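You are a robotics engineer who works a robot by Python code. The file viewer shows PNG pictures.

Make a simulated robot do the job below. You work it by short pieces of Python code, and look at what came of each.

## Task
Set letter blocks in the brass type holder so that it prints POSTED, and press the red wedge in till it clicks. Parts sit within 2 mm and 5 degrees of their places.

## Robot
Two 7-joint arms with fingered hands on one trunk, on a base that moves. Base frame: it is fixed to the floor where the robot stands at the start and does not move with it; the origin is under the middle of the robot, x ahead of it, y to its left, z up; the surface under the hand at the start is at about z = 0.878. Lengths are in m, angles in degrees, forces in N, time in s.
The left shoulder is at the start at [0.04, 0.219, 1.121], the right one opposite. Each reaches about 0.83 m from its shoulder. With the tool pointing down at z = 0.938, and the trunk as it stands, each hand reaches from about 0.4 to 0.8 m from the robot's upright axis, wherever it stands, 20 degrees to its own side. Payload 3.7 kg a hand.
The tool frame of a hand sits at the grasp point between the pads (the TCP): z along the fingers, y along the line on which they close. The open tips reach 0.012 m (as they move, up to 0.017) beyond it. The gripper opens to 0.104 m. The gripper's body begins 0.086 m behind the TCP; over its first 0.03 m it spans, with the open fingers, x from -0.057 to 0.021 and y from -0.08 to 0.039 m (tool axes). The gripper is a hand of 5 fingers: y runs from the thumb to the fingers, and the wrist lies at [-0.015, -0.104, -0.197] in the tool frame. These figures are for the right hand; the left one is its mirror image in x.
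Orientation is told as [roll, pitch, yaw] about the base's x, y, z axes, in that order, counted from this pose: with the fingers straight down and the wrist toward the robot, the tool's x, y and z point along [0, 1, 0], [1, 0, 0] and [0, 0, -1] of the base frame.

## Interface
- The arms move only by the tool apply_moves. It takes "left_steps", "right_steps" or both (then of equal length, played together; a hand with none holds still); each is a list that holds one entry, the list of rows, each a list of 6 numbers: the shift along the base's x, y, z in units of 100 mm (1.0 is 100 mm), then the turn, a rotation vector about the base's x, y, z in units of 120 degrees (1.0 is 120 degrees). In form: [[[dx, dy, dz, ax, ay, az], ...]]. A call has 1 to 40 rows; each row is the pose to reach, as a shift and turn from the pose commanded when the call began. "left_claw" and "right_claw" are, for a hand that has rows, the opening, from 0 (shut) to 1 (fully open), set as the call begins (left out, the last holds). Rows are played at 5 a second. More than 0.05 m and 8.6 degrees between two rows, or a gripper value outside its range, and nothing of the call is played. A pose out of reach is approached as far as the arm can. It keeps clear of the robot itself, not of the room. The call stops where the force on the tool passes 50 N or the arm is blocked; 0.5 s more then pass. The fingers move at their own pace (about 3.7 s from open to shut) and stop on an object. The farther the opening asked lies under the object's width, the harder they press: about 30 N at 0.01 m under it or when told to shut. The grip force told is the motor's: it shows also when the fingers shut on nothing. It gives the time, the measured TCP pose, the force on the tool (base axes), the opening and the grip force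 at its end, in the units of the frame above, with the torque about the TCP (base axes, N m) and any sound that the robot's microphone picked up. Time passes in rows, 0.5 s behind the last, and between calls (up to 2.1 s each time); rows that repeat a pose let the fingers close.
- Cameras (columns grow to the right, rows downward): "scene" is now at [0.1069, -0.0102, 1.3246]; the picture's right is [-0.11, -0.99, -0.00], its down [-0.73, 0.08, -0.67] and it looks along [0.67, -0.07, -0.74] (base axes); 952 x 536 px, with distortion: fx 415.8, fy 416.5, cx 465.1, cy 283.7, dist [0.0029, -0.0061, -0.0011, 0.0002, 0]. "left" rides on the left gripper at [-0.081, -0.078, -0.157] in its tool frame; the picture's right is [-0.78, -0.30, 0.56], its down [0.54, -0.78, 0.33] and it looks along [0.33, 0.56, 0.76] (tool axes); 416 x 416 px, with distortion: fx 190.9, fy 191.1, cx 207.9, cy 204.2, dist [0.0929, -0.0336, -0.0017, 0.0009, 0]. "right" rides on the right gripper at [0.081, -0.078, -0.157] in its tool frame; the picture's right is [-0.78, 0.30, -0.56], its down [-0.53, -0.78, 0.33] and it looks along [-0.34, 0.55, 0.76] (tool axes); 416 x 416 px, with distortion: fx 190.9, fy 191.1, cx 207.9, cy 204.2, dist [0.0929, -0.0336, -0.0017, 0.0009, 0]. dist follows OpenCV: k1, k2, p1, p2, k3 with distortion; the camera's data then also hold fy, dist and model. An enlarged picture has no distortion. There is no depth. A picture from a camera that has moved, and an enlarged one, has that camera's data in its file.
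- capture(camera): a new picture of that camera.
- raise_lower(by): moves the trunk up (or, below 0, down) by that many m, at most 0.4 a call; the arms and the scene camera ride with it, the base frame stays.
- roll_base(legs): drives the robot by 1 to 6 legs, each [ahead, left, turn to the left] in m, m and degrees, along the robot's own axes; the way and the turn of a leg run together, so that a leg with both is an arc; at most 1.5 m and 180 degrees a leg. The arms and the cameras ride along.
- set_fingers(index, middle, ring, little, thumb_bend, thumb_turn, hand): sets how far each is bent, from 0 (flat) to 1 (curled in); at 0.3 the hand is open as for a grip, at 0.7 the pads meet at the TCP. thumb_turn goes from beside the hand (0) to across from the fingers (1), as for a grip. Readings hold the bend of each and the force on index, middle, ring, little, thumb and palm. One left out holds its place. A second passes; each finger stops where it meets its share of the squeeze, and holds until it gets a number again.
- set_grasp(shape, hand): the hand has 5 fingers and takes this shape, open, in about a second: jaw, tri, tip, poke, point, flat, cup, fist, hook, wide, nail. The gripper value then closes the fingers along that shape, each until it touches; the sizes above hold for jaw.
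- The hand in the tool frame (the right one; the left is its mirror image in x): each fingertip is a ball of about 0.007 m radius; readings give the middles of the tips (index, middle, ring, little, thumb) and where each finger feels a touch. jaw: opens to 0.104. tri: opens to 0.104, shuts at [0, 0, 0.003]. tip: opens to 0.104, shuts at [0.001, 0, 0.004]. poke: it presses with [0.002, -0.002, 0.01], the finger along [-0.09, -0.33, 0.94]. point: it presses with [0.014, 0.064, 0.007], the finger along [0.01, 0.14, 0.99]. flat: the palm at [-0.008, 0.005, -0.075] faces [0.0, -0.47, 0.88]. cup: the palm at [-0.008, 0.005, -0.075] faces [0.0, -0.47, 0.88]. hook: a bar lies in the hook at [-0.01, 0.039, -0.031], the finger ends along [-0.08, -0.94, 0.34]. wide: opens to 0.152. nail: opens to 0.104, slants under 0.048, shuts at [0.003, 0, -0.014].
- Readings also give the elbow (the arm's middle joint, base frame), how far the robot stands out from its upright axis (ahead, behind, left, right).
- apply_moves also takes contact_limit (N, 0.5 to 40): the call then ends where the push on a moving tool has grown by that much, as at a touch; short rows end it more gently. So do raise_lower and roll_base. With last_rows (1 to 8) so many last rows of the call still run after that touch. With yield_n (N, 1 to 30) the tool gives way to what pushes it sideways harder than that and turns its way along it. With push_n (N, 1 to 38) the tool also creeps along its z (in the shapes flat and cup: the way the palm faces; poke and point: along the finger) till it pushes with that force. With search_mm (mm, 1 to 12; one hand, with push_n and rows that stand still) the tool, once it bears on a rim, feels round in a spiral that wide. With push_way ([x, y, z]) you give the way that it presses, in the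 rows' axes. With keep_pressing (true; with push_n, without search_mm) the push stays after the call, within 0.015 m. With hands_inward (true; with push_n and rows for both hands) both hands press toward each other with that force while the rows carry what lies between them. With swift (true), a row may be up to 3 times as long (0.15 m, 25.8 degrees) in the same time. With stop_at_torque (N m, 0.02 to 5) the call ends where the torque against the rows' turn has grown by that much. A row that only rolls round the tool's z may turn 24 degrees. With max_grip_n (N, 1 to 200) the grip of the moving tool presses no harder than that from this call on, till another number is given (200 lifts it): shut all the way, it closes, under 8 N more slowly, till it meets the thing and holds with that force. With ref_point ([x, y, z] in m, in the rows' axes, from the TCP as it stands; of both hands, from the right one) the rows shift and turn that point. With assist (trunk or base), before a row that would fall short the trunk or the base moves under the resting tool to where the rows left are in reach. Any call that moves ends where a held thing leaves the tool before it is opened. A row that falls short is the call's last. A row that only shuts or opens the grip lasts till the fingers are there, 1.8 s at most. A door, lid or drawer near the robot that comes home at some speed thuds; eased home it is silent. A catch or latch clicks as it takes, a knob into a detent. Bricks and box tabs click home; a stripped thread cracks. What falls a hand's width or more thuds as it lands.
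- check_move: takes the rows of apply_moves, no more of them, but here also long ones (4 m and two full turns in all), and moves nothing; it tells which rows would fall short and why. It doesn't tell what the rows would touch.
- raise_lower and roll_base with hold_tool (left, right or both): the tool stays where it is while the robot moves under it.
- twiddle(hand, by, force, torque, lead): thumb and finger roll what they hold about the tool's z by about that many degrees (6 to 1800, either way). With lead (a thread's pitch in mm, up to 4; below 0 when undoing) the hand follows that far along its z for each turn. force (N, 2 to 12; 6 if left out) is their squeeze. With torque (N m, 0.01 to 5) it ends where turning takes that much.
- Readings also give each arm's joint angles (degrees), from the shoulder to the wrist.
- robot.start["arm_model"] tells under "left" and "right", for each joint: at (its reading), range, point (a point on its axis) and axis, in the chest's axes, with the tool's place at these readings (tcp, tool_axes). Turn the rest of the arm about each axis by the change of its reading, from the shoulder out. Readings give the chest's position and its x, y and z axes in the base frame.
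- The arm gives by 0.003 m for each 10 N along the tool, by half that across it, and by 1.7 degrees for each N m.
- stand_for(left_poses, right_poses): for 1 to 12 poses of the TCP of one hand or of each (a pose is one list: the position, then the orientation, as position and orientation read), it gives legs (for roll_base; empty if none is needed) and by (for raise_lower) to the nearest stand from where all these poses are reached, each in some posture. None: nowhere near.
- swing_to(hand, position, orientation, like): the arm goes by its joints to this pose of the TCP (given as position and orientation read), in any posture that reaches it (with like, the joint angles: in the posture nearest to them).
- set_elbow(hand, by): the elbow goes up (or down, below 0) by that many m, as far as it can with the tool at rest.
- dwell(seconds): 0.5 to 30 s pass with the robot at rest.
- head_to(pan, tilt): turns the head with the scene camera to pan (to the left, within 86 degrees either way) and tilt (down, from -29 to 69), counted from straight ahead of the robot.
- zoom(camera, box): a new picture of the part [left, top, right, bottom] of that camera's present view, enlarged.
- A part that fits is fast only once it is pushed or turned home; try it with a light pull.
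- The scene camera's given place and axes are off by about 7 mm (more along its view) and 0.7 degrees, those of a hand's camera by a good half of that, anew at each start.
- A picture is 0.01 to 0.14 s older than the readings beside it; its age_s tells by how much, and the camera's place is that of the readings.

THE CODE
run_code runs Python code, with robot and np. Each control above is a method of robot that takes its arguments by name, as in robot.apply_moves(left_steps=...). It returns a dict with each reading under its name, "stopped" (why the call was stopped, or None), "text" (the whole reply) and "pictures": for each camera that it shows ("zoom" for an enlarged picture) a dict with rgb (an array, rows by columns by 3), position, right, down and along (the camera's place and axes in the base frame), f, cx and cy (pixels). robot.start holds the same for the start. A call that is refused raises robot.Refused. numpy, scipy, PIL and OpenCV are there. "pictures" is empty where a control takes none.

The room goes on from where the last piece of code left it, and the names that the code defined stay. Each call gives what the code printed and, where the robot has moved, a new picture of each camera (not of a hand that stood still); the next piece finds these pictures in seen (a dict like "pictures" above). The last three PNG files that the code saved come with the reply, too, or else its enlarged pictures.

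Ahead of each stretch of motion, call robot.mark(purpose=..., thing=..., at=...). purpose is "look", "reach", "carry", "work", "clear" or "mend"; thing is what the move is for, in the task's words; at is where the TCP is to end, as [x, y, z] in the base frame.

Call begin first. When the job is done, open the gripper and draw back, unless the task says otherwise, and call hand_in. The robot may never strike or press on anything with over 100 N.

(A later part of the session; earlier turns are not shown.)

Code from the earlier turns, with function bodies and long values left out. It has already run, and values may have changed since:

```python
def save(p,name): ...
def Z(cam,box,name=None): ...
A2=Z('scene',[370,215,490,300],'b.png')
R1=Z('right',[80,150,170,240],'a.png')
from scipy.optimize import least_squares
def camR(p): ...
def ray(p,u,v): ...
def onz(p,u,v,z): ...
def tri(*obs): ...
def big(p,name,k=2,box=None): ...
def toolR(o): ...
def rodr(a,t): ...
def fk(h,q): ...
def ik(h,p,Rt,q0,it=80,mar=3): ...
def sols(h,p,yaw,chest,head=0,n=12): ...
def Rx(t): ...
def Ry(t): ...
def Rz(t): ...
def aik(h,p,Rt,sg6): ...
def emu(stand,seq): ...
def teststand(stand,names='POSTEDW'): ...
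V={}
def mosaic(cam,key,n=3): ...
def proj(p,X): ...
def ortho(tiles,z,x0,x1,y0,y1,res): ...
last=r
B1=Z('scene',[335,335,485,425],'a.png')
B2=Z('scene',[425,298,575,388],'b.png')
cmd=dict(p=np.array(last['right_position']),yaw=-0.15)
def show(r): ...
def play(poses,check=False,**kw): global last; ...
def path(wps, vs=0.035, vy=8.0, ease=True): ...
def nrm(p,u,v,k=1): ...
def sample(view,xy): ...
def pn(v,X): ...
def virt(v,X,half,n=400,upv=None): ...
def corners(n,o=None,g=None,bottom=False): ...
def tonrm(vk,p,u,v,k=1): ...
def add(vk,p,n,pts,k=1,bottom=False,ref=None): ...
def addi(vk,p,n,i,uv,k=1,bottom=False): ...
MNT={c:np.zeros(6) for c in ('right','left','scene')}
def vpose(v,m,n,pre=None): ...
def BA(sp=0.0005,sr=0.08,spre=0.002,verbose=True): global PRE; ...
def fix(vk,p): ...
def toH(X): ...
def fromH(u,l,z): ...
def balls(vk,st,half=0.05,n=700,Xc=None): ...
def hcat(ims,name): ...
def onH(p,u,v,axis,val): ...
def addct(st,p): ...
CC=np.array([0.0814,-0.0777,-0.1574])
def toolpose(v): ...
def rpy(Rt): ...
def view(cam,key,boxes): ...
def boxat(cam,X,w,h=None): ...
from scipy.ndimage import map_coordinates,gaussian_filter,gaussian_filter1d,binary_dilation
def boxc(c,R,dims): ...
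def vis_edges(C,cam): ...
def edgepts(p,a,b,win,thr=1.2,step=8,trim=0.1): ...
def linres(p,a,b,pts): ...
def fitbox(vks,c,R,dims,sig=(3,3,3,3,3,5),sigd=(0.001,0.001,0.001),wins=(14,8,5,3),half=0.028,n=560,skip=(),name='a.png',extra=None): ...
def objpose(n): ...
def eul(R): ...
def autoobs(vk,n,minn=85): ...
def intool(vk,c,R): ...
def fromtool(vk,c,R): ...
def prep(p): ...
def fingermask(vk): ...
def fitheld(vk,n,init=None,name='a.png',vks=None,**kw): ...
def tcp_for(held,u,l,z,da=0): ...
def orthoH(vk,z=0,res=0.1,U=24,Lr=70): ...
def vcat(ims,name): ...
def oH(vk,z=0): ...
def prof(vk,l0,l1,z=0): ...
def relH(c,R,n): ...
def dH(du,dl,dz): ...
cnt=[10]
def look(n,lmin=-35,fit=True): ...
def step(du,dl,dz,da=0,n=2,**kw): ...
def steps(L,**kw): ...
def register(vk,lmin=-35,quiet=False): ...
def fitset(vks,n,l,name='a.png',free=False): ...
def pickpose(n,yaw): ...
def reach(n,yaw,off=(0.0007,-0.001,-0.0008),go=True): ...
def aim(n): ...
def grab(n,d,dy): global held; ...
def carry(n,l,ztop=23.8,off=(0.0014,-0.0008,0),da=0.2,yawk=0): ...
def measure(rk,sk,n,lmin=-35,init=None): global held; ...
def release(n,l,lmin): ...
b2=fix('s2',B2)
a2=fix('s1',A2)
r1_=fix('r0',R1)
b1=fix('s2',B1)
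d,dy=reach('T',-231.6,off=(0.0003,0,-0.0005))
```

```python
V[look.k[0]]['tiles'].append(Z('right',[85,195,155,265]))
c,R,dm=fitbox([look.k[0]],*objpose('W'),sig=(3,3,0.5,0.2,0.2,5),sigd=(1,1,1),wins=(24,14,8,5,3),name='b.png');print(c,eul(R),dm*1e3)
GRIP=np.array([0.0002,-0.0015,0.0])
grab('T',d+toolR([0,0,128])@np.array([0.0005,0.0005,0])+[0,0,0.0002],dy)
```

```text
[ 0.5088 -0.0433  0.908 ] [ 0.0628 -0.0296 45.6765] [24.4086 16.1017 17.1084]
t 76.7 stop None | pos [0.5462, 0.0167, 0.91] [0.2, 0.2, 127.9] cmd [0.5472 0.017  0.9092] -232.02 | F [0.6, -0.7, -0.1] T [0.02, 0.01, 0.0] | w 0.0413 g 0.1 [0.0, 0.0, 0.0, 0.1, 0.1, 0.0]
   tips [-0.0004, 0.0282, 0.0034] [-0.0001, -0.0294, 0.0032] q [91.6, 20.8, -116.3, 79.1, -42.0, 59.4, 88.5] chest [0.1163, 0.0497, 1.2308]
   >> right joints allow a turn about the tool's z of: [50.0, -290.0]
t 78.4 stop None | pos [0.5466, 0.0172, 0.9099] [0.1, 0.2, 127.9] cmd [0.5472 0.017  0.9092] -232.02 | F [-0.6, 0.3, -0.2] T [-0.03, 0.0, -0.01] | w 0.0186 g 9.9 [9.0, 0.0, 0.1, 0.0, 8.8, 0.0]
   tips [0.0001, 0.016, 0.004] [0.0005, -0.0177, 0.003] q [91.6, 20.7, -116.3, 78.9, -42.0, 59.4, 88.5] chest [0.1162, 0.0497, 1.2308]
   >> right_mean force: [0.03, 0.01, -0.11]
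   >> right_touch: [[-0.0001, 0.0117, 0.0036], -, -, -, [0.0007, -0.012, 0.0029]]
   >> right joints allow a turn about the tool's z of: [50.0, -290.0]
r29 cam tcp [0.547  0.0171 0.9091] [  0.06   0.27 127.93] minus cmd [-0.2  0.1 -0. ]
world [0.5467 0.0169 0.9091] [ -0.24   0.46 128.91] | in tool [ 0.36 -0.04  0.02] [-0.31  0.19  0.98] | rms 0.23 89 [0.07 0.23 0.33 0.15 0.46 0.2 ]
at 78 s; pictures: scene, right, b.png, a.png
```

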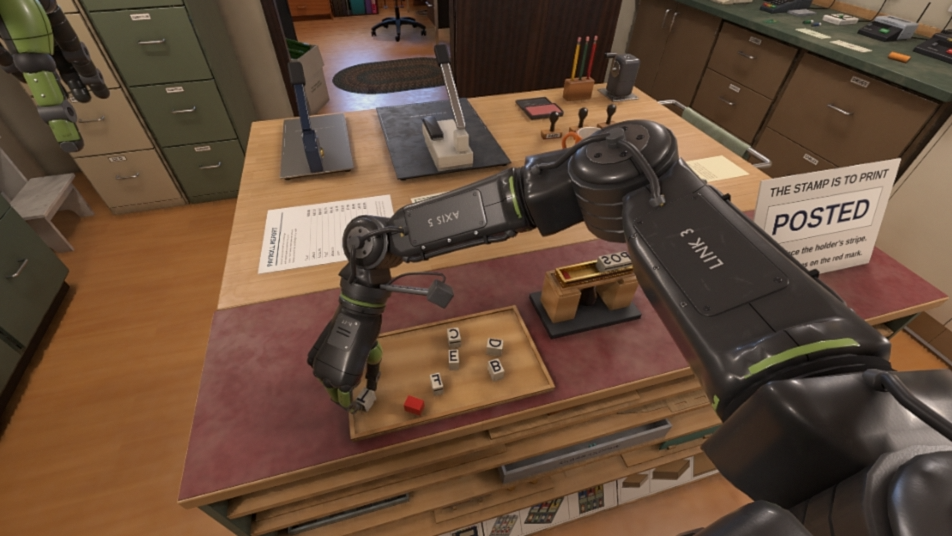

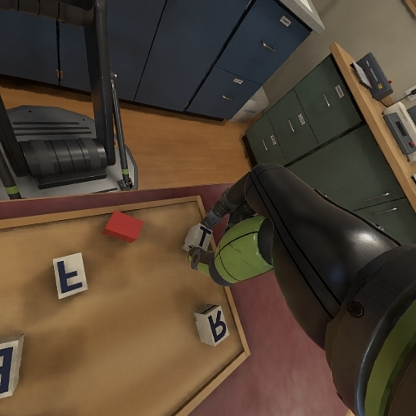

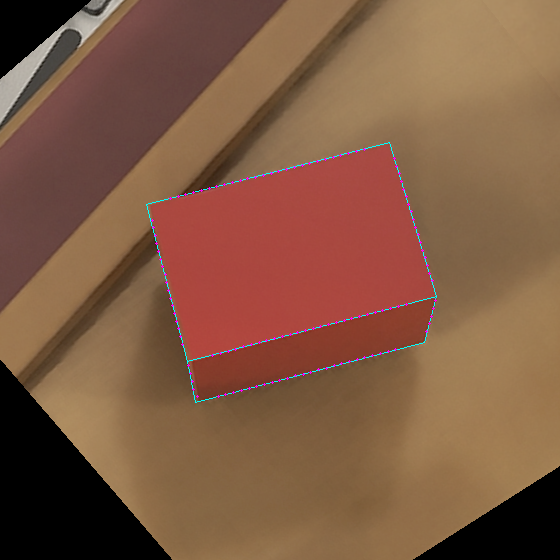

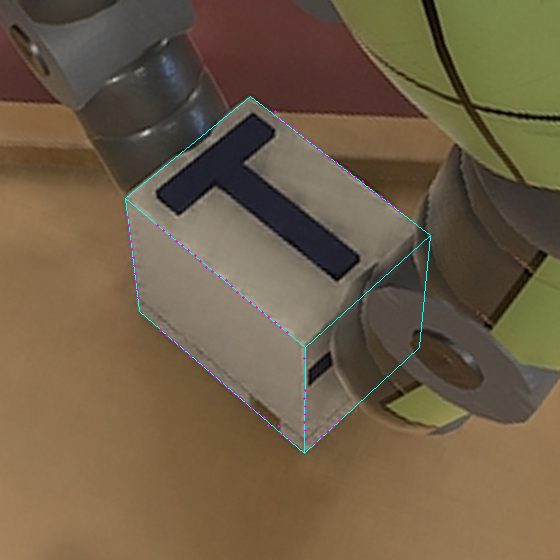

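```python
r=carry('T',3.5,ztop=23.2,off=(0.002,-0.0005,0),da=0.6)
C,e=look('T',lmin=20)
```

```text
[ 0.5721 -0.3848  1.0017] -10.080559201255017 34 every row is in reach
t 86.2 stop None | pos [0.569, -0.3838, 1.0022] [0.0, 0.3, -10.3] cmd [ 0.5721 -0.3848  1.0017] -10.08 | F [0.6, 0.0, -0.7] T [0.03, -0.01, 0.03] | w 0.0185 g 9.6 [8.8, 0.1, 0.1, 0.0, 8.9, 0.0]
   tips [0.0001, 0.016, 0.004] [0.0005, -0.0177, 0.003] q [115.4, 85.7, -122.3, 111.7, -116.5, 54.3, -134.6] chest [0.1155, 0.046, 1.2308]
   >> right_touch: [[0.0001, 0.012, 0.0045], -, -, -, [-0.0002, -0.0113, 0.0036]]
   >> right joints allow a turn about the tool's z of: [330.0, -20.0]
r30 cam tcp [ 0.5687 -0.3845  1.0028] [  0.04   0.33 -10.21] minus cmd [-3.5  0.3  1.1]
r30 reg du -0.19 dyaw -0.12 dl 0.05 (score 1.4) resid 0.01 cam [-76.81  79.79 182.33] z by scale 183.1
s30 reg du 0.48 dyaw -0.17 dl 0.22 (score 1.3) resid 0.02 
 as gripped
   in holder: top ctr [-1.01  3.   23.58] bottom ctr [-1.2   2.91  2.8 ] rpy [-0.26  0.52  0.35] | bottom u [-13.25 -13.15  10.85  10.75] l [11.41 -5.73 -5.59 11.55]
 hand cam 0.21 74
   in holder: top ctr [-0.8   2.86 23.41] bottom ctr [-1.12  2.9   2.63] rpy [0.13 0.9  0.32] | bottom u [-13.17 -13.08  10.92  10.83] l [11.41 -5.74 -5.6  11.54]
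   in tool [0.21 0.17 0.19] [0.08 0.57 0.95]
 scene cam 0.39 64
   in holder: top ctr [ 0.19  1.86 23.41] bottom ctr [-0.15  1.99  2.63] rpy [0.37 0.94 0.36] | bottom u [-12.2  -12.09  11.91  11.8 ] l [10.49 -6.66 -6.5  10.64]
at 86 s; pictures: scene, right, a.png
```

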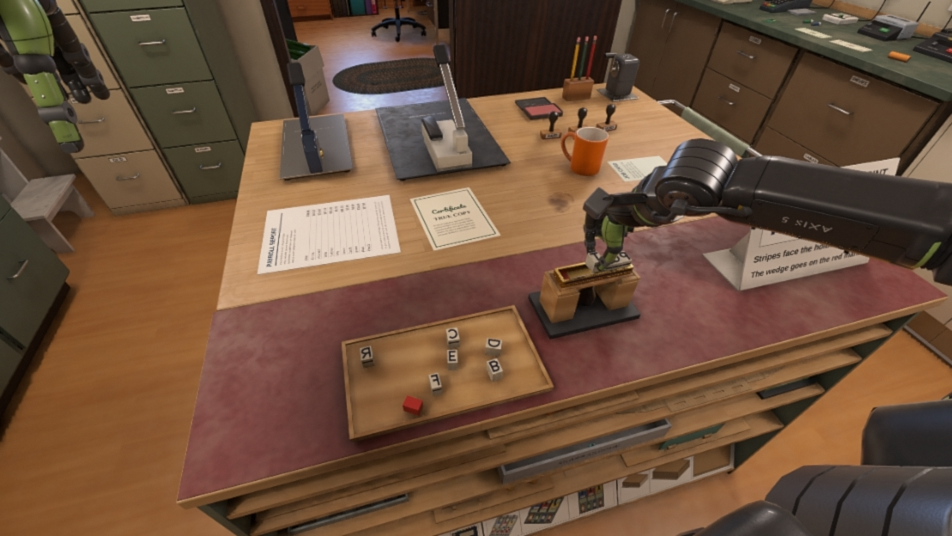

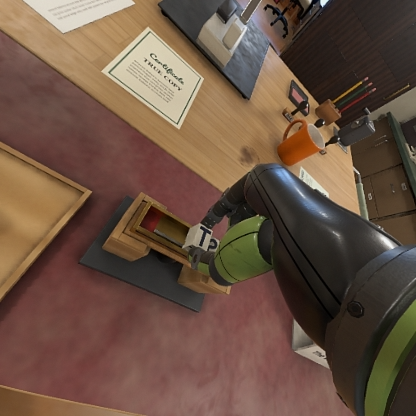

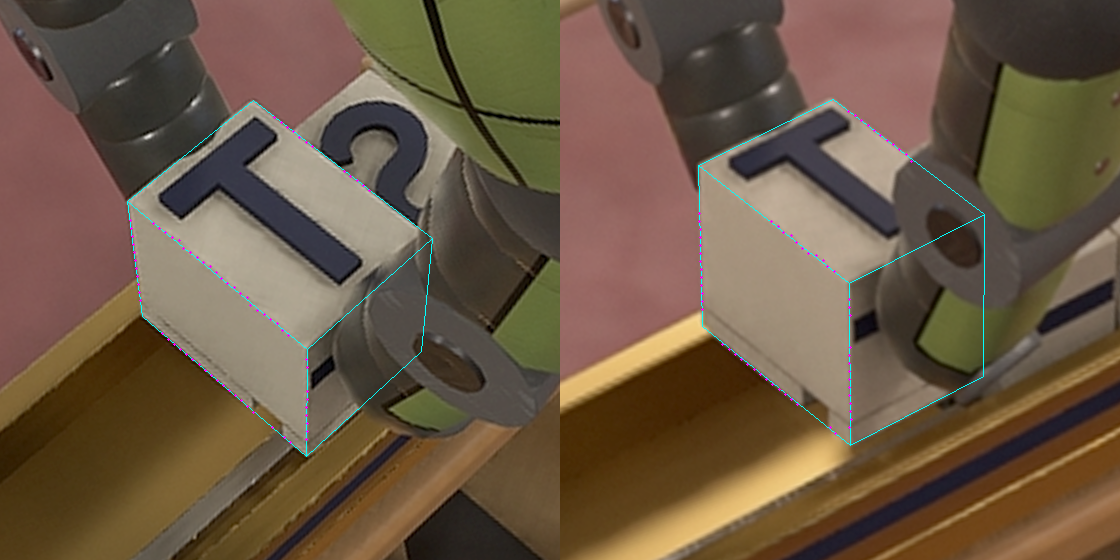

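```python
from scipy.interpolate import CubicSpline
def register(vk,lmin=-35,quiet=False):
    v=V[vk];v['R'],v['t']=vpose(v,MNT[v['cam']],np.zeros(6));hand=v['cam']=='right'
    ed=[(16.17,1),(12.35,-1),(-12.35,1),(-16.17,-1)] if hand else [(16.25,1),(12.35,-1),(-16.25,-1)]
    def grad(pr): return np.gradient(gaussian_filter1d(pr[:,:2].sum(1),2))
    def best(g,xs,ed,c0,w):
        f=CubicSpline(xs[::-1],g[::-1]);sh=np.arange(c0-w,c0+w,0.005);sc=sum(np.tanh(s*f(e+sh)/25) for e,s in ed);return sh[sc.argmax()],sc.max()
    if hand:
        t,_=toolpose(v);z=0.3*t[2]+0.3*v['state']['right_position'][2]+0.4*(v['cmd']['p'][2]+0.0008);v['t']=v['t']+[0,0,z-t[2]]
    dz=0
    for it in range(2 if hand else 1):
        im,us,ls=orthoH(vk,0,res=0.05);I=np.sqrt(im.astype(float))*16
        c0,_=best(grad(I[:,(ls<56)&(ls>max(lmin,0))].mean(1)),us,ed,0,2.5);P=[];Wd=[]
        for l in np.arange(55,lmin,-3):
            g=grad(I[:,abs(ls-l)<2].mean(1));P.append((l,*best(g,us,ed,c0,0.6)))
            if hand: s=[best(g,us,[e],P[-1][1],0.25)[0] for e in ed];Wd.append((s[0]-s[2]+s[1]-s[3])/2)
        if hand and it==0:
            h=toH(v['t'])[2];dz=h/(1+np.median(Wd)/28.5)-h;v['t']=v['t']+[0,0,0.7*np.clip(dz,-1.5,1.5)/1000]
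    P=np.array(P);s=least_squares(lambda x:np.r_[(x[0]+x[1]*P[:,0]-P[:,1])/0.06,(x[1]+0.002)/0.002],[c0,0],loss='soft_l1');a,b=s.x
    dl,sc=best(grad(I[abs(us-3)<5].mean(0)),ls,[(62.9,1),(58.9,-1)],0,2.0)
    o=fromH(0,0,0);Q=Rz(b);v['R']=Q@v['R'];v['t']=o+Q@(v['t']-fromH(a,dl,0))
    if not quiet:print(vk,'reg du %.2f dyaw %.2f dl %.2f (score %.1f) resid %.2f'%(a,np.degrees(b),dl,sc,np.std(a+b*P[:,0]-P[:,1])),('cam %s dz by scale %.2f'%(toH(v['t']).round(2),dz) if hand else ''))
r=steps([(0.7,0,-1.0,-0.1),(1.4,0,-2.0,-0.2)])
C,e=look('T',lmin=20)
```

```text
t 87.1 stop None | pos [0.5731, -0.3834, 1.0009] [0.0, 0.3, -10.3] cmd [ 0.5735 -0.3851  0.9997] -10.28 | F [0.0, -0.2, 0.9] T [-0.01, -0.01, -0.03] | w 0.0185 g 9.9 [8.9, 0.0, 0.0, 0.0, 8.9, 0.0]
   tips [0.0001, 0.016, 0.004] [0.0005, -0.0177, 0.003] q [115.0, 85.1, -122.5, 111.3, -116.6, 53.8, -134.2] chest [0.1156, 0.0461, 1.2308]
   >> right_touch: [[-0.0002, 0.0119, 0.0038], -, -, -, [0.0001, -0.0125, 0.0033]]
   >> right joints allow a turn about the tool's z of: [330.0, -20.0]
r31 cam tcp [ 0.571  -0.3845  1.0005] [  0.02   0.36 -10.29] minus cmd [-2.5  0.5  0.8]
r31 reg du 0.14 dyaw -0.03 dl -0.35 (score 1.4) resid 0.01 cam [-74.73  80.6  180.81] dz by scale -0.13
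s31 reg du 0.46 dyaw -0.21 dl 0.22 (score 1.2) resid 0.02 
 as gripped
   in holder: top ctr [ 1.01  3.79 22.04] bottom ctr [0.81 3.69 1.26] rpy [-0.28  0.56  0.36] | bottom u [-11.25 -11.14  12.86  12.75] l [12.19 -4.96 -4.8  12.34]
 hand cam 0.23 82
   in holder: top ctr [ 1.23  3.61 21.82] bottom ctr [0.9  3.68 1.04] rpy [0.18 0.9  0.31] | bottom u [-11.15 -11.06  12.94  12.85] l [12.19 -4.96 -4.83 12.32]
   in tool [0.18 0.17 0.24] [0.16 0.54 0.93]
 scene cam 0.27 65
   in holder: top ctr [ 1.8   3.1  21.82] bottom ctr [1.43 3.23 1.04] rpy [0.35 1.02 0.28] | bottom u [-10.61 -10.53  13.47  13.39] l [11.74 -5.4  -5.29 11.86]
at 87 s; pictures: scene, a.png
```

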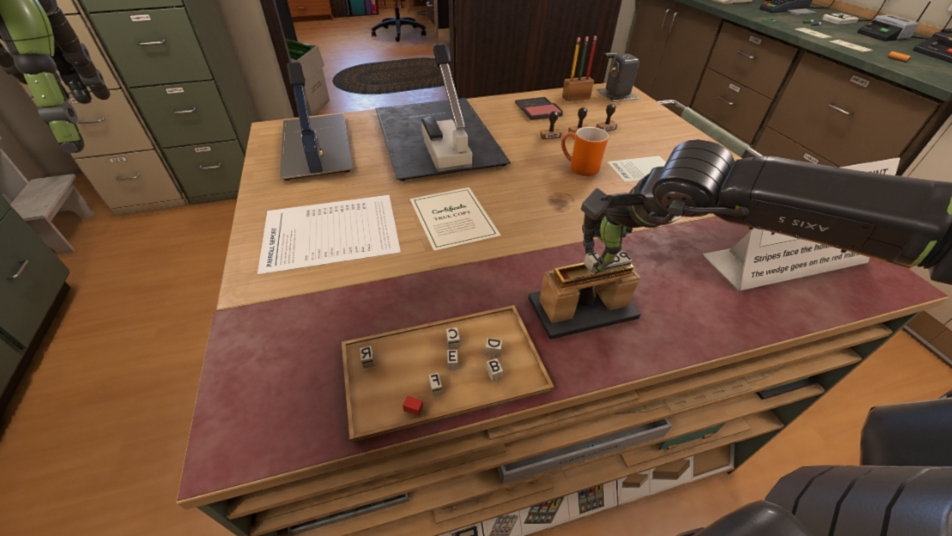

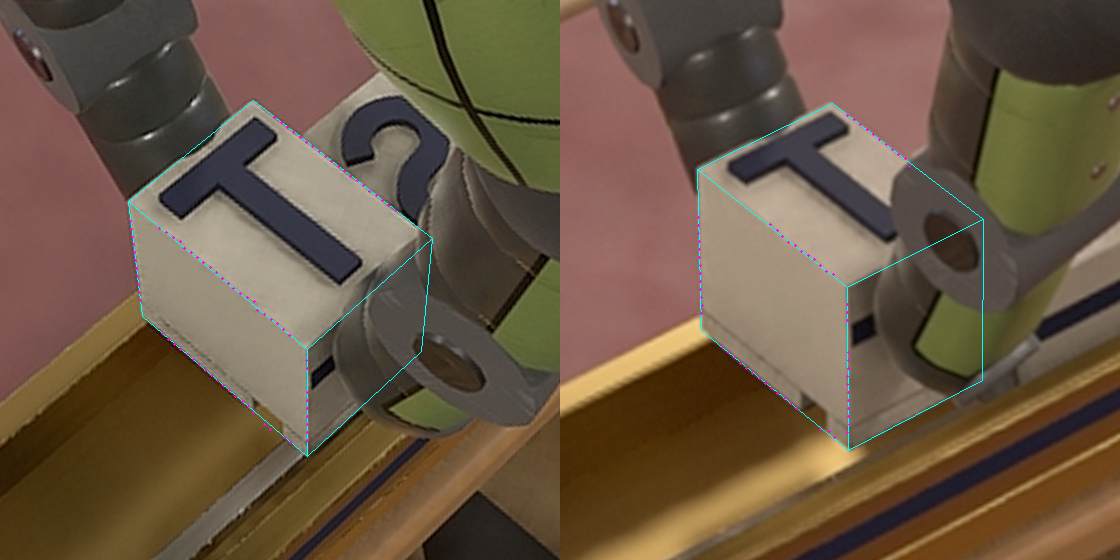

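```python
r=steps([(-0.7,0,-0.4),(-0.9,-0.1,-1.2),(-0.95,-0.2,-2.5),(-0.95,-0.5,-5),(-1,-1.2,-8),(-1,-2.8,-9.6),(-1,-4.4,-9.9),(-1,-4.4,-10.7)],contact_limit=3)
C,e=look('T',lmin=20)
```

```text
t 88.8 stop None | pos [0.5716, -0.3886, 0.9897] [0.0, 0.3, -10.3] cmd [ 0.5718 -0.3892  0.989 ] -10.28 | F [-0.1, 0.2, 0.4] T [0.01, 0.0, 0.03] | w 0.0185 g 10.1 [9.1, 0.0, 0.0, 0.1, 9.9, 0.0]
   tips [0.0001, 0.016, 0.004] [0.0018, -0.018, 0.0031] q [113.5, 85.3, -123.0, 110.5, -117.5, 51.8, -134.2] chest [0.1151, 0.0463, 1.2308]
   >> right_touch: [[-0.0001, 0.0118, 0.0037], -, -, -, [0.0012, -0.0119, 0.0036]]
   >> right joints allow a turn about the tool's z of: [330.0, -20.0]
r32 cam tcp [ 0.5717 -0.3882  0.989 ] [ -0.01   0.3  -10.15] minus cmd [-0.  1.  0.]
r32 reg du 1.61 dyaw -0.01 dl 0.28 (score 1.2) resid 0.02 cam [-75.3   76.35 169.73] dz by scale 0.05
s32 reg du 0.75 dyaw -0.03 dl 0.09 (score 1.2) resid 0.03 
 as gripped
   in holder: top ctr [ 0.83 -0.32 11.08] bottom ctr [ 0.65 -0.44 -9.7 ] rpy [-0.31  0.49  0.52] | bottom u [-11.43 -11.28  12.73  12.57] l [ 8.03 -9.12 -8.9   8.24]
 hand cam 0.19 74
   in holder: top ctr [ 1.11 -0.32 10.89] bottom ctr [ 0.87  0.55 -9.87] rpy [ 2.41  0.66 -0.02] | bottom u [-11.12 -11.13  12.87  12.88] l [ 9.12 -8.01 -8.01  9.12]
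   in tool [0.36 0.24 0.21] [2.41 0.36 0.44]
 scene cam 0.36 54
   in holder: top ctr [ 1.98 -1.03 10.89] bottom ctr [ 1.73 -0.14 -9.87] rpy [2.46 0.69 0.19] | bottom u [-10.3  -10.25  13.75  13.7 ] l [ 8.38 -8.75 -8.67  8.46]
at 89 s; pictures: scene, right, a.png
```

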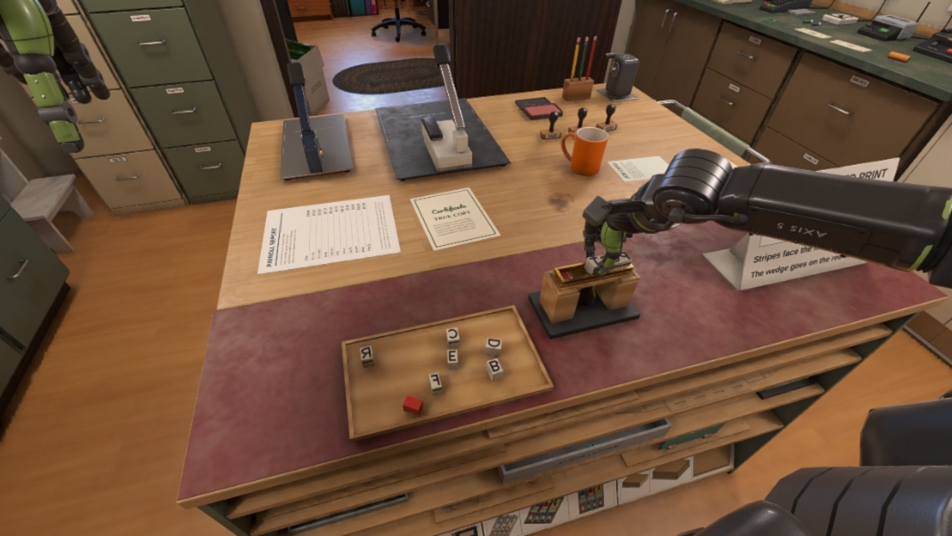

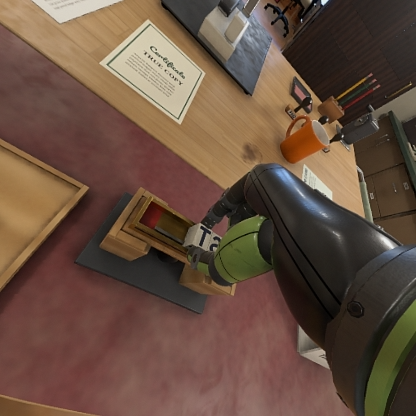

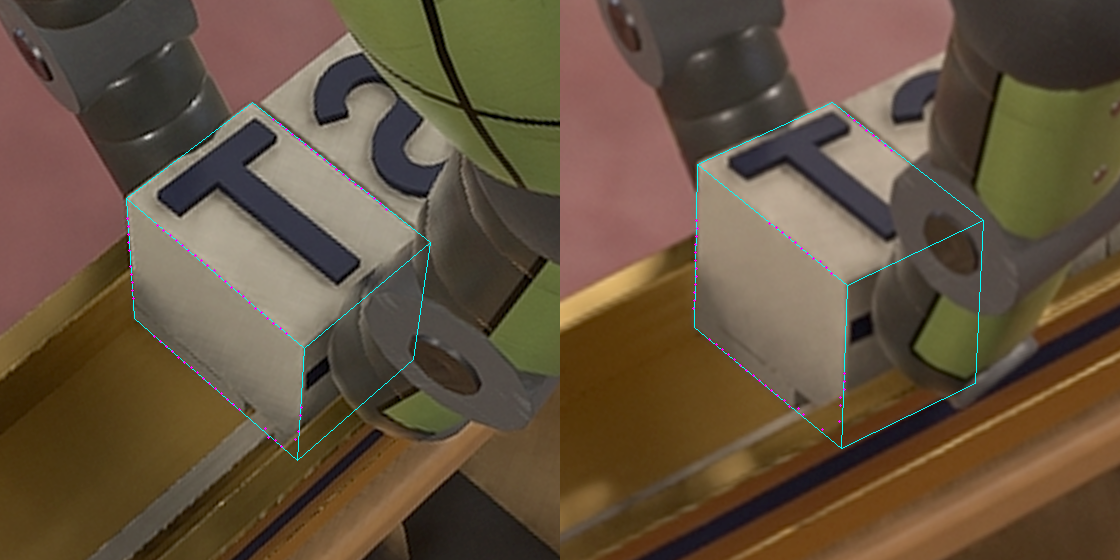

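```python
release('T',0.3,20)
ps=reach('E',-202.2,go=False)
```

```text
t 91.4 stop None | pos [0.5714, -0.3835, 1.02] [0.0, 0.2, -10.3] cmd [ 0.5728 -0.3833  1.019 ] -10.28 | F [0.5, -0.1, -0.9] T [0.01, -0.04, 0.03] | w 0.0417 g 0.0 [0.0, 0.0, 0.0, 0.1, 0.0, 0.0]
   tips [-0.0005, 0.0284, 0.0034] [0.0, -0.0292, 0.003] q [115.9, 85.6, -119.7, 111.7, -114.4, 56.9, -136.0] chest [0.1154, 0.0462, 1.2308]
   >> right joints allow a turn about the tool's z of: [320.0, -20.0]
r33 cam tcp [ 0.5696 -0.3838  1.0192] [ -0.04   0.21 -10.29] minus cmd [-3.2 -0.5  0.2]
r33 reg du -0.37 dyaw 0.05 dl -0.46 (score 1.3) resid 0.02 cam [-76.28  81.28 199.36] dz by scale -0.45
s33 reg du 0.91 dyaw -0.08 dl 0.09 (score 1.2) resid 0.02 
T 0.48616202326238844 118
   in holder: top ctr [ 0.44 -0.11 11.2 ] bottom ctr [ 0.44 -0.11 -9.58] rpy [ 0.  -0.   0.9] | bottom u [-11.69 -11.42  12.58  12.31] l [ 8.27 -8.87 -8.49  8.65]
T 0.5109963981073469 105
   in holder: top ctr [ 0.98 -0.59 11.2 ] bottom ctr [ 0.98 -0.59 -9.58] rpy [ 0.   -0.    0.69] | bottom u [-11.12 -10.91  13.09  12.88] l [ 7.84 -9.3  -9.02  8.13]
27 every row is in reach
at 91 s; pictures: scene, right, a.png, b.png
```

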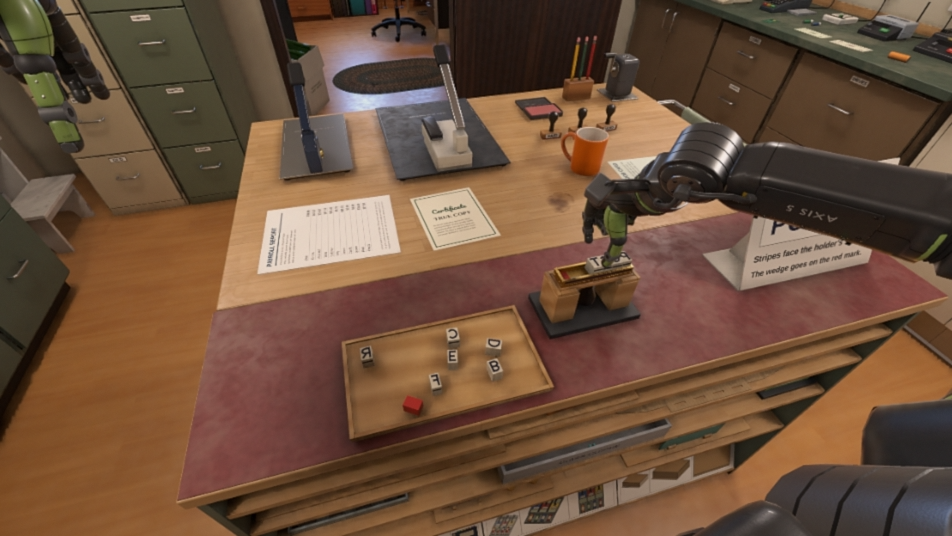

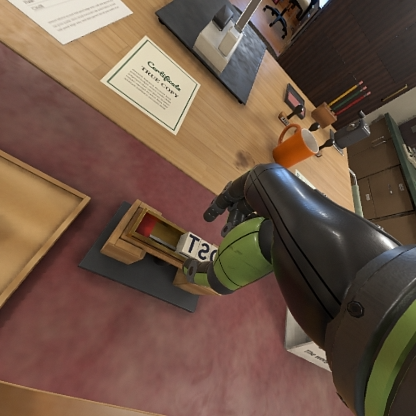

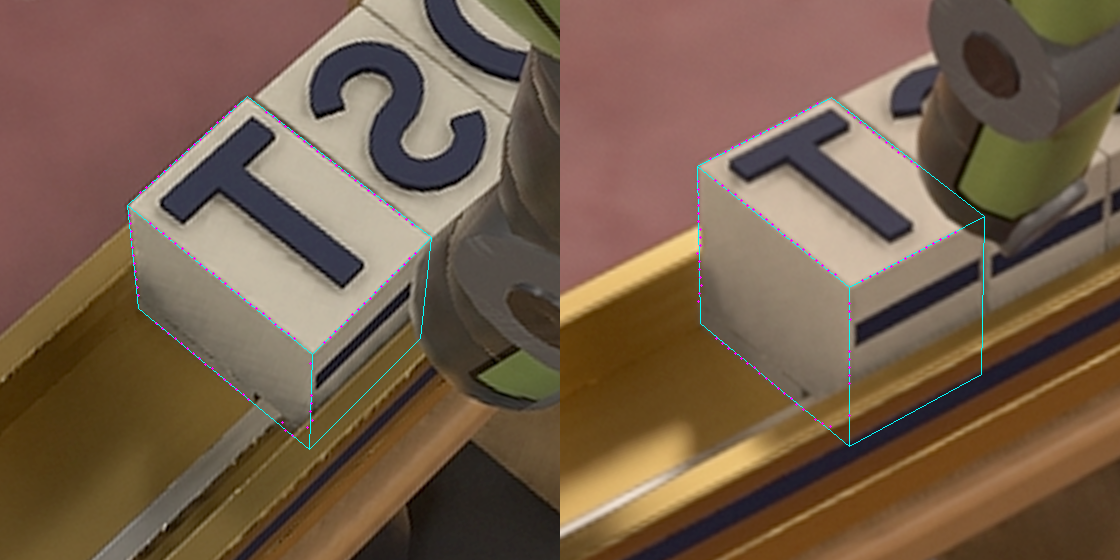

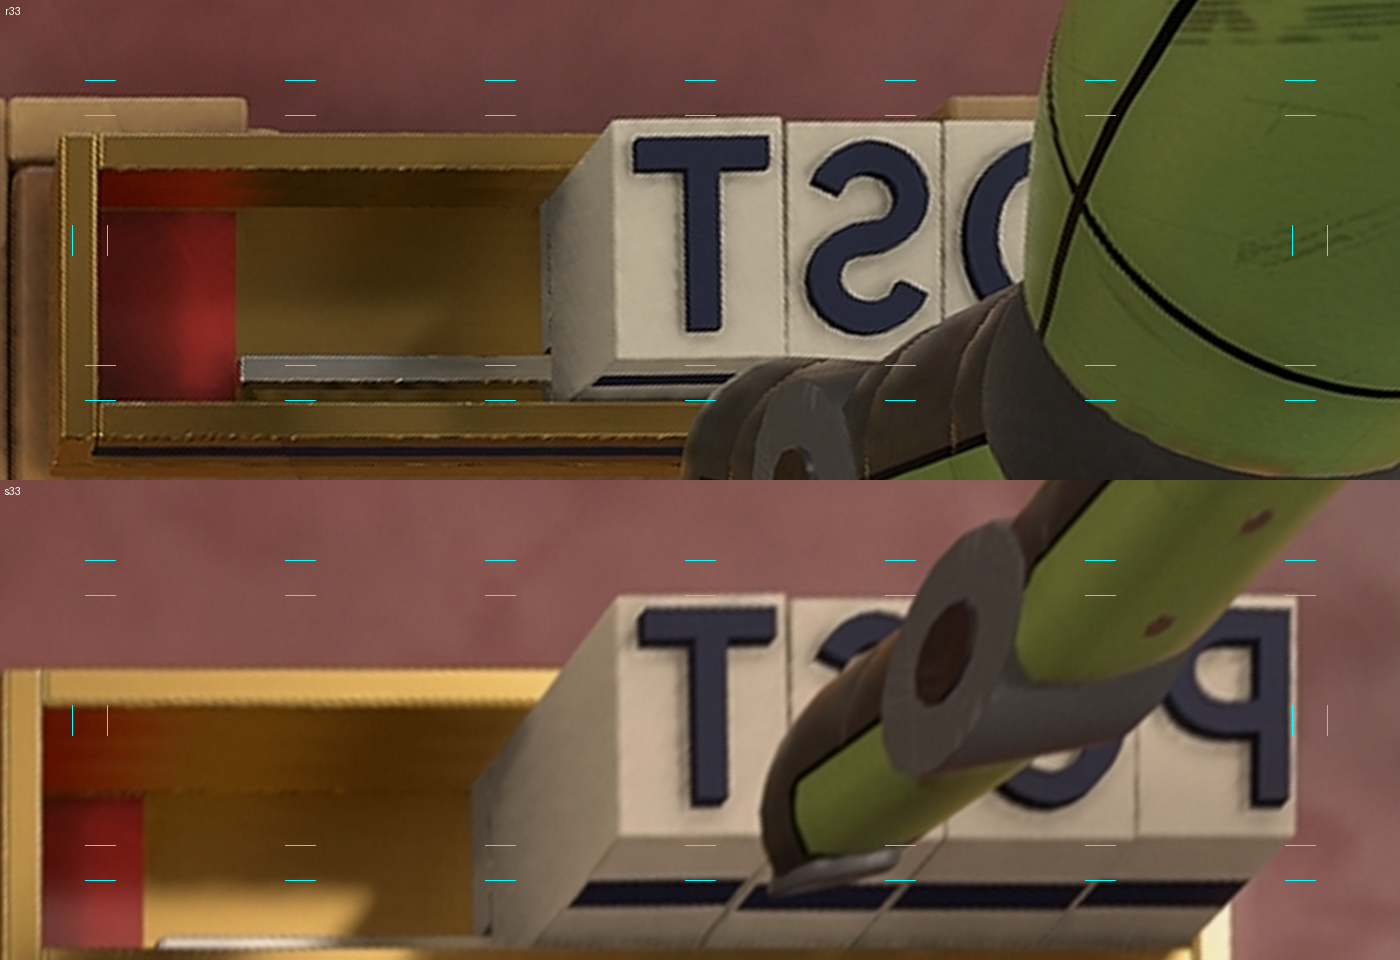

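```python
GRIP=np.array([0.0002,-0.002,0.0])
def reach(n,yaw,off=(0.0007,-0.001,-0.0008),go=True,h=0.02,**kw):
    g=pickpose(n,yaw)+off;p0,y0=cmd['p'].copy(),cmd['yaw']
    f=min(0.8,(-0.27-p0[1])/(g[1]-p0[1])+0.1);mid=p0+(g-p0)*f;mid[2]=1.02
    ps=path([(mid,y0+(yaw-y0)*f*0.85),(g+[0,0,0.05],yaw),(g+[0,0,h],yaw)],vs=0.025,vy=8)
    t=play(ps,check=True);print(len(ps),t)
    if not go or 'every' not in t:return ps
    robot.mark(purpose='reach',thing='letter block '+n if n!='W' else 'red wedge',at=pickpose(n,yaw).tolist())
    play(ps,**kw);return aim(n)
d,dy=reach('E',-202.2,off=(0.0003,0,-0.0005),h=0.016,right_claw=0.28)
hcat([balls(look.k[0],last,half=0.04),balls(look.k[1],last,half=0.04)],'b.png')
```

```text
27 every row is in reach
t 97.8 stop None | pos [0.5516, -0.1253, 0.9276] [-0.2, -0.1, 157.7] cmd [ 0.5529 -0.1254  0.9261] -202.2 | F [0.1, -0.7, -0.4] T [0.0, 0.0, 0.0] | w 0.0265 g 0.0 [0.0, 0.1, 0.0, 0.0, 0.0, 0.0]
   tips [-0.0002, 0.0221, 0.0039] [0.0002, -0.023, 0.0029] q [93.0, 30.3, -116.2, 74.4, -47.5, 86.1, 55.6] chest [0.1159, 0.0498, 1.2292]
   >> right joints allow a turn about the tool's z of: [90.0, -240.0]
r34 cam tcp [ 0.551  -0.125   0.9289] [ -0.2   -0.09 157.79] minus cmd [-1.9  0.4  2.9]
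E world [ 0.5548 -0.125   0.9113] [  0.02   0.1  157.8 ] in tool [-1.35 -3.5  17.61] dyaw 0.02 rms 0.3984966141362838 121
move [  1.97   0.94 -17.61]
at 98 s; pictures: scene, right, a.png, b.png
```

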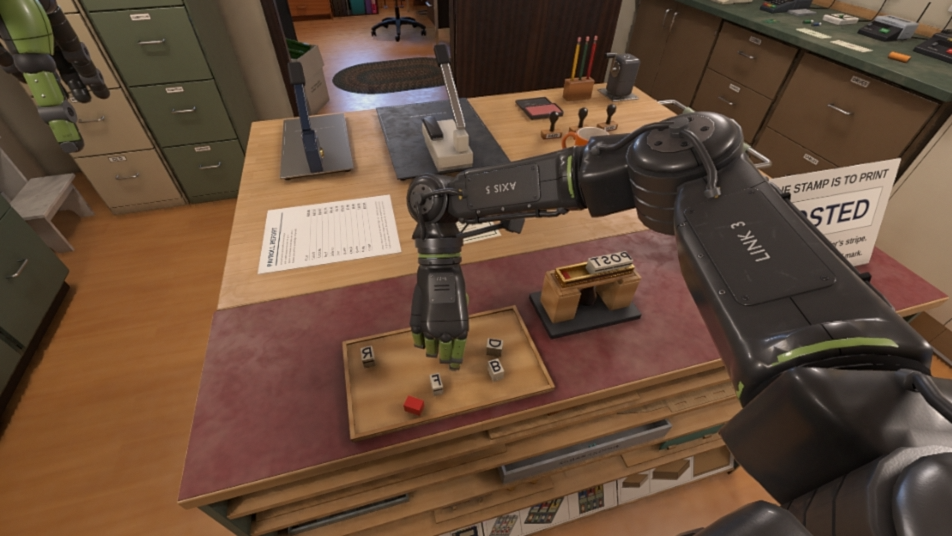

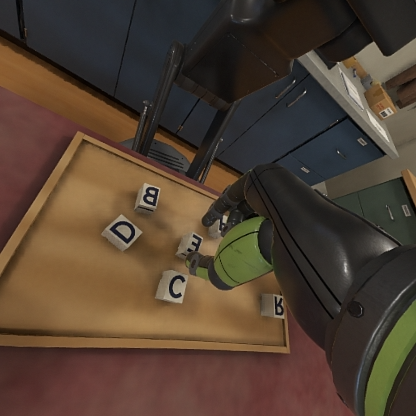

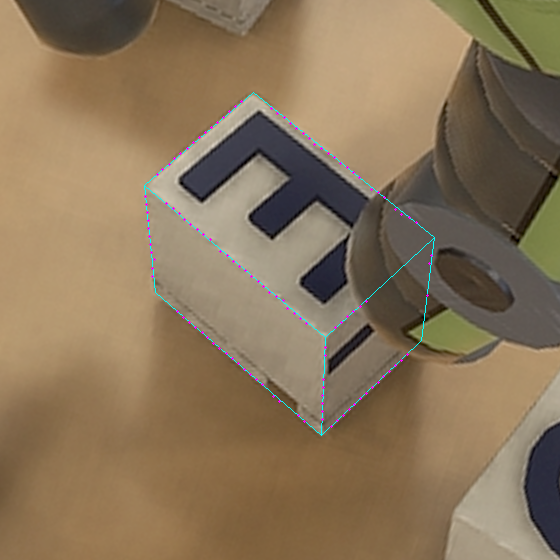

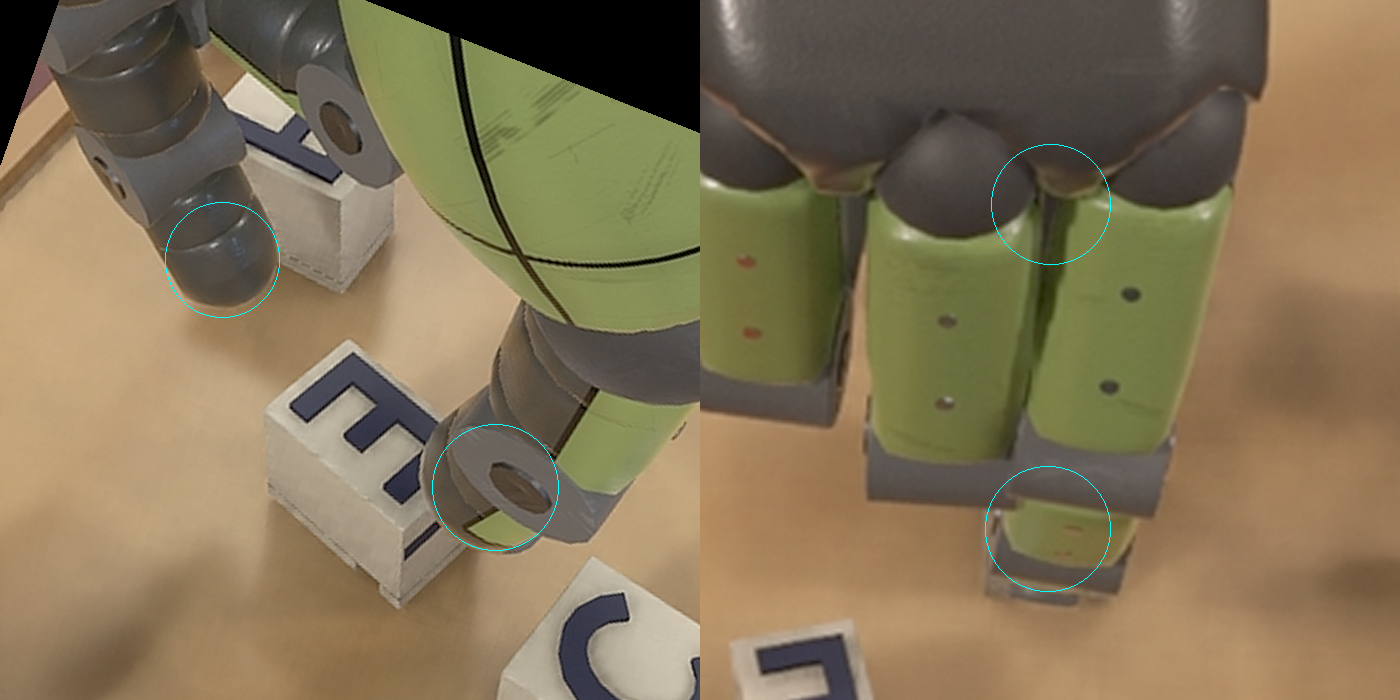

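```python
d2=d+toolR([0,0,157.8])@np.array([0,0.0003,0]);p0=cmd['p'].copy();y0=cmd['yaw']
r=play([(p0+[d2[0]*a,d2[1]*a,z/1000],y0) for a,z in ((0.7,-2),(1,-4.5),(1,-8),(1,-13),(1,-17.6))],contact_limit=3)
d,dy=aim('E')
c,R,dm=fitbox([look.k[0]],*objpose('C'),sig=(3,3,0.7,0.2,0.2,5),wins=(24,14,8,5,3),name=None);print('C',c,eul(R),intool(look.k[0],c,R)[0]*1e3)
```

```text
t 99.2 stop None | pos [0.5549, -0.1249, 0.9089] [-0.1, -0.2, 157.7] cmd [ 0.5546 -0.1243  0.9085] -202.2 | F [-0.1, -0.2, 0.5] T [-0.01, -0.03, 0.04] | w 0.0265 g 0.0 [0.1, 0.0, 0.0, 0.0, 0.5, 0.1]
   tips [-0.0002, 0.0221, 0.0039] [0.0002, -0.0218, 0.0032] q [90.8, 29.0, -116.3, 71.9, -48.2, 85.4, 54.2] chest [0.1158, 0.0498, 1.2292]
   >> right_touch: [-, -, -, -, [-0.0011, -0.0329, -0.0014]]
   >> right joints allow a turn about the tool's z of: [90.0, -240.0]
r35 cam tcp [ 0.5553 -0.1243  0.9088] [ -0.14  -0.07 157.81] minus cmd [ 0.6 -0.   0.3]
E world [ 0.5559 -0.1255  0.9092] [ -0.12   0.18 157.87] in tool [ 0.89 -0.99 -0.41] dyaw 0.07 rms 0.45036782862815383 133
move [-1.19 -0.26  0.41]
C [ 0.5945 -0.1436  0.91  ] [  0.067   -0.0099 -15.6517] [  3.0515 -43.5732  -1.2798]
at 99 s; pictures: scene, right, a.png
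```

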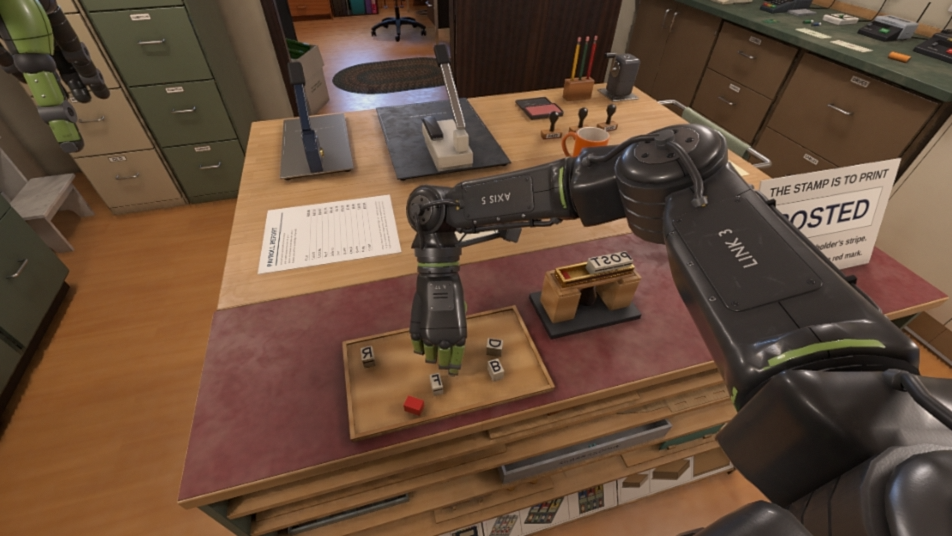

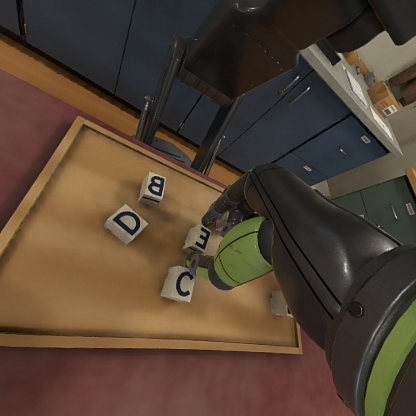

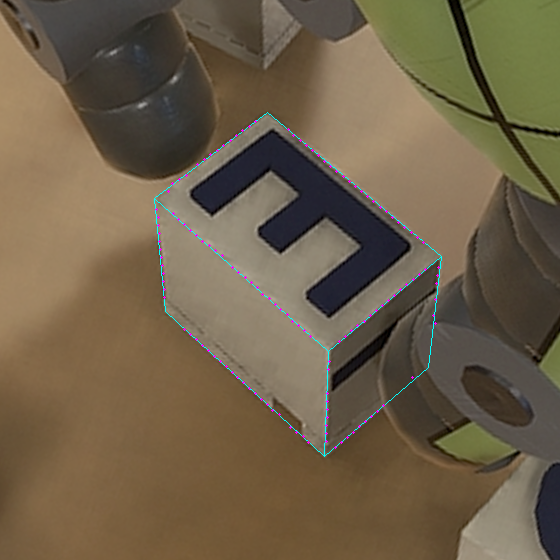

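```python
r=play([(cmd['p'],cmd['yaw'])],right_claw=0,max_grip_n=10)
cnt[0]+=1;rk=f'r{cnt[0]}';view('right',rk,[[150,195,250,295]])
held,_=fitheld(rk,'E')
```

```text
t 100.3 stop None | pos [0.5538, -0.1237, 0.9093] [-0.2, -0.1, 157.7] cmd [ 0.5546 -0.1243  0.9085] -202.2 | F [1.1, -0.6, -0.4] T [0.01, -0.02, 0.01] | w 0.0191 g 9.8 [10.4, 0.0, 0.0, 0.0, 10.4, 0.0]
   tips [-0.0006, 0.0154, 0.0036] [0.0001, -0.0178, 0.0025] q [90.8, 29.0, -116.3, 72.1, -48.2, 85.2, 54.4] chest [0.1159, 0.0498, 1.2292]
   >> right_mean force: [0.08, 0.34, -0.01]
   >> right_touch: [[0.0003, 0.0112, 0.0038], -, -, -, [-0.0008, -0.0132, 0.0031]]
   >> right joints allow a turn about the tool's z of: [90.0, -240.0]
r36 cam tcp [ 0.5541 -0.124   0.9096] [ -0.07  -0.09 157.81] minus cmd [-0.6  0.3  1.2]
world [ 0.5539 -0.1236  0.9085] [  0.95   0.8  158.63] | in tool [-0.34  0.33  1.15] [1.03 0.88 0.82] | rms 0.34 86 [0.14 0.24 0.39 0.2  0.54 0.24]
at 100 s; pictures: scene, right, a.png
```

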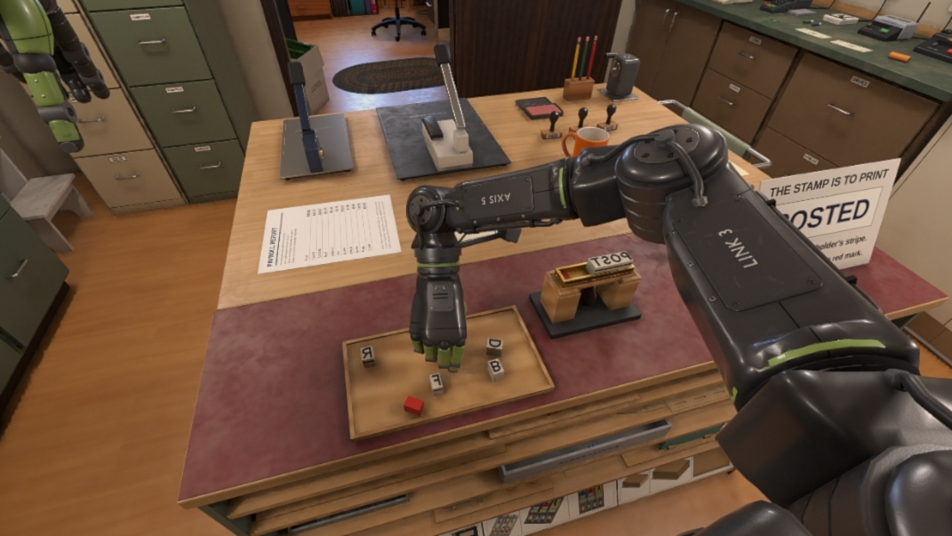

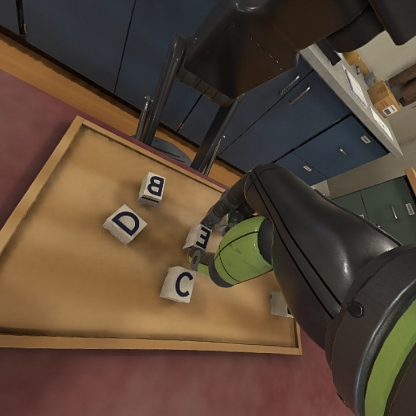

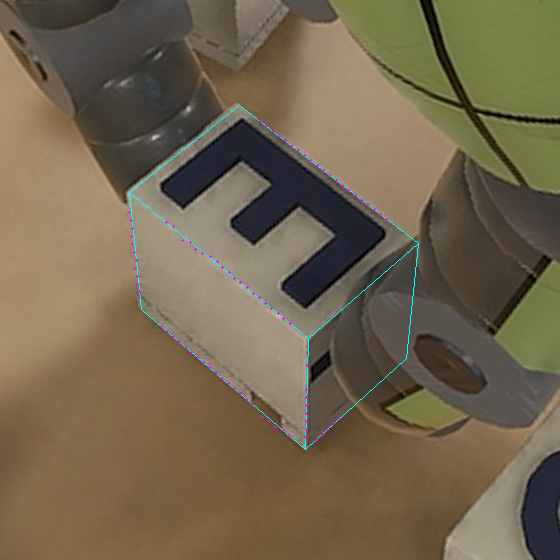

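```python
def setz(h,z):
    d=h[0]-CC;return (CC+d*(z-CC[2])/d[2],h[1])
held=setz(held,-0.0003)
r=carry('E',19.0,ztop=23.0,off=(0.0027,-0.0007,0),da=0.4)
C,e=look('E',lmin=34)
```

```text
[ 0.5758 -0.3699  1.0012] -10.122978748707789 30 every row is in reach
t 107.4 stop None | pos [0.5746, -0.3691, 1.0014] [0.2, 0.2, -10.4] cmd [ 0.5758 -0.3699  1.0012] -10.12 | F [-0.4, 1.2, -0.7] T [0.01, 0.01, 0.02] | w 0.0173 g 10.2 [10.4, 0.0, 0.0, 0.1, 10.3, 0.1]
   tips [-0.0006, 0.0154, 0.0036] [-0.0016, -0.0182, 0.0027] q [115.2, 83.5, -122.6, 112.8, -117.8, 54.7, -130.7] chest [0.1152, 0.047, 1.2293]
   >> right_touch: [[-0.0006, 0.0113, 0.0048], -, -, -, [0.0002, -0.0127, 0.0033]]
   >> right joints allow a turn about the tool's z of: [320.0, -20.0]
r37 cam tcp [ 0.5738 -0.3667  1.0023] [  0.12   0.32 -10.29] minus cmd [-2.   3.2  1.1]
r37 reg du 0.35 dyaw -0.05 dl 1.99 (score 0.8) resid 0.03 cam [-75.3   96.06 182.44] dz by scale 0.26
s37 reg du 0.86 dyaw -0.10 dl 0.08 (score 1.3) resid 0.02 
 as gripped
   in holder: top ctr [ 0.19 19.56 23.92] bottom ctr [-0.25 19.98  3.15] rpy [1.16 1.2  0.19] | bottom u [-12.27 -12.23  11.77  11.73] l [27.5  12.39 12.47 27.58]
 hand cam 0.23 71
   in holder: top ctr [ 0.14 19.68 24.21] bottom ctr [-0.13 19.62  3.43] rpy [-0.16  0.74  1.08] | bottom u [-12.27 -11.98  12.02  11.73] l [26.95 11.84 12.29 27.4 ]
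   in tool [ 0.53 -0.43 -0.59] [-0.29  0.43  1.72]
 scene cam 0.4 58
   in holder: top ctr [ 0.71 19.11 24.21] bottom ctr [ 0.47 19.1   3.43] rpy [0.   0.65 1.12] | bottom u [-11.67 -11.38  12.62  12.32] l [26.42 11.31 11.78 26.89]
at 107 s; pictures: scene, right, a.png
```

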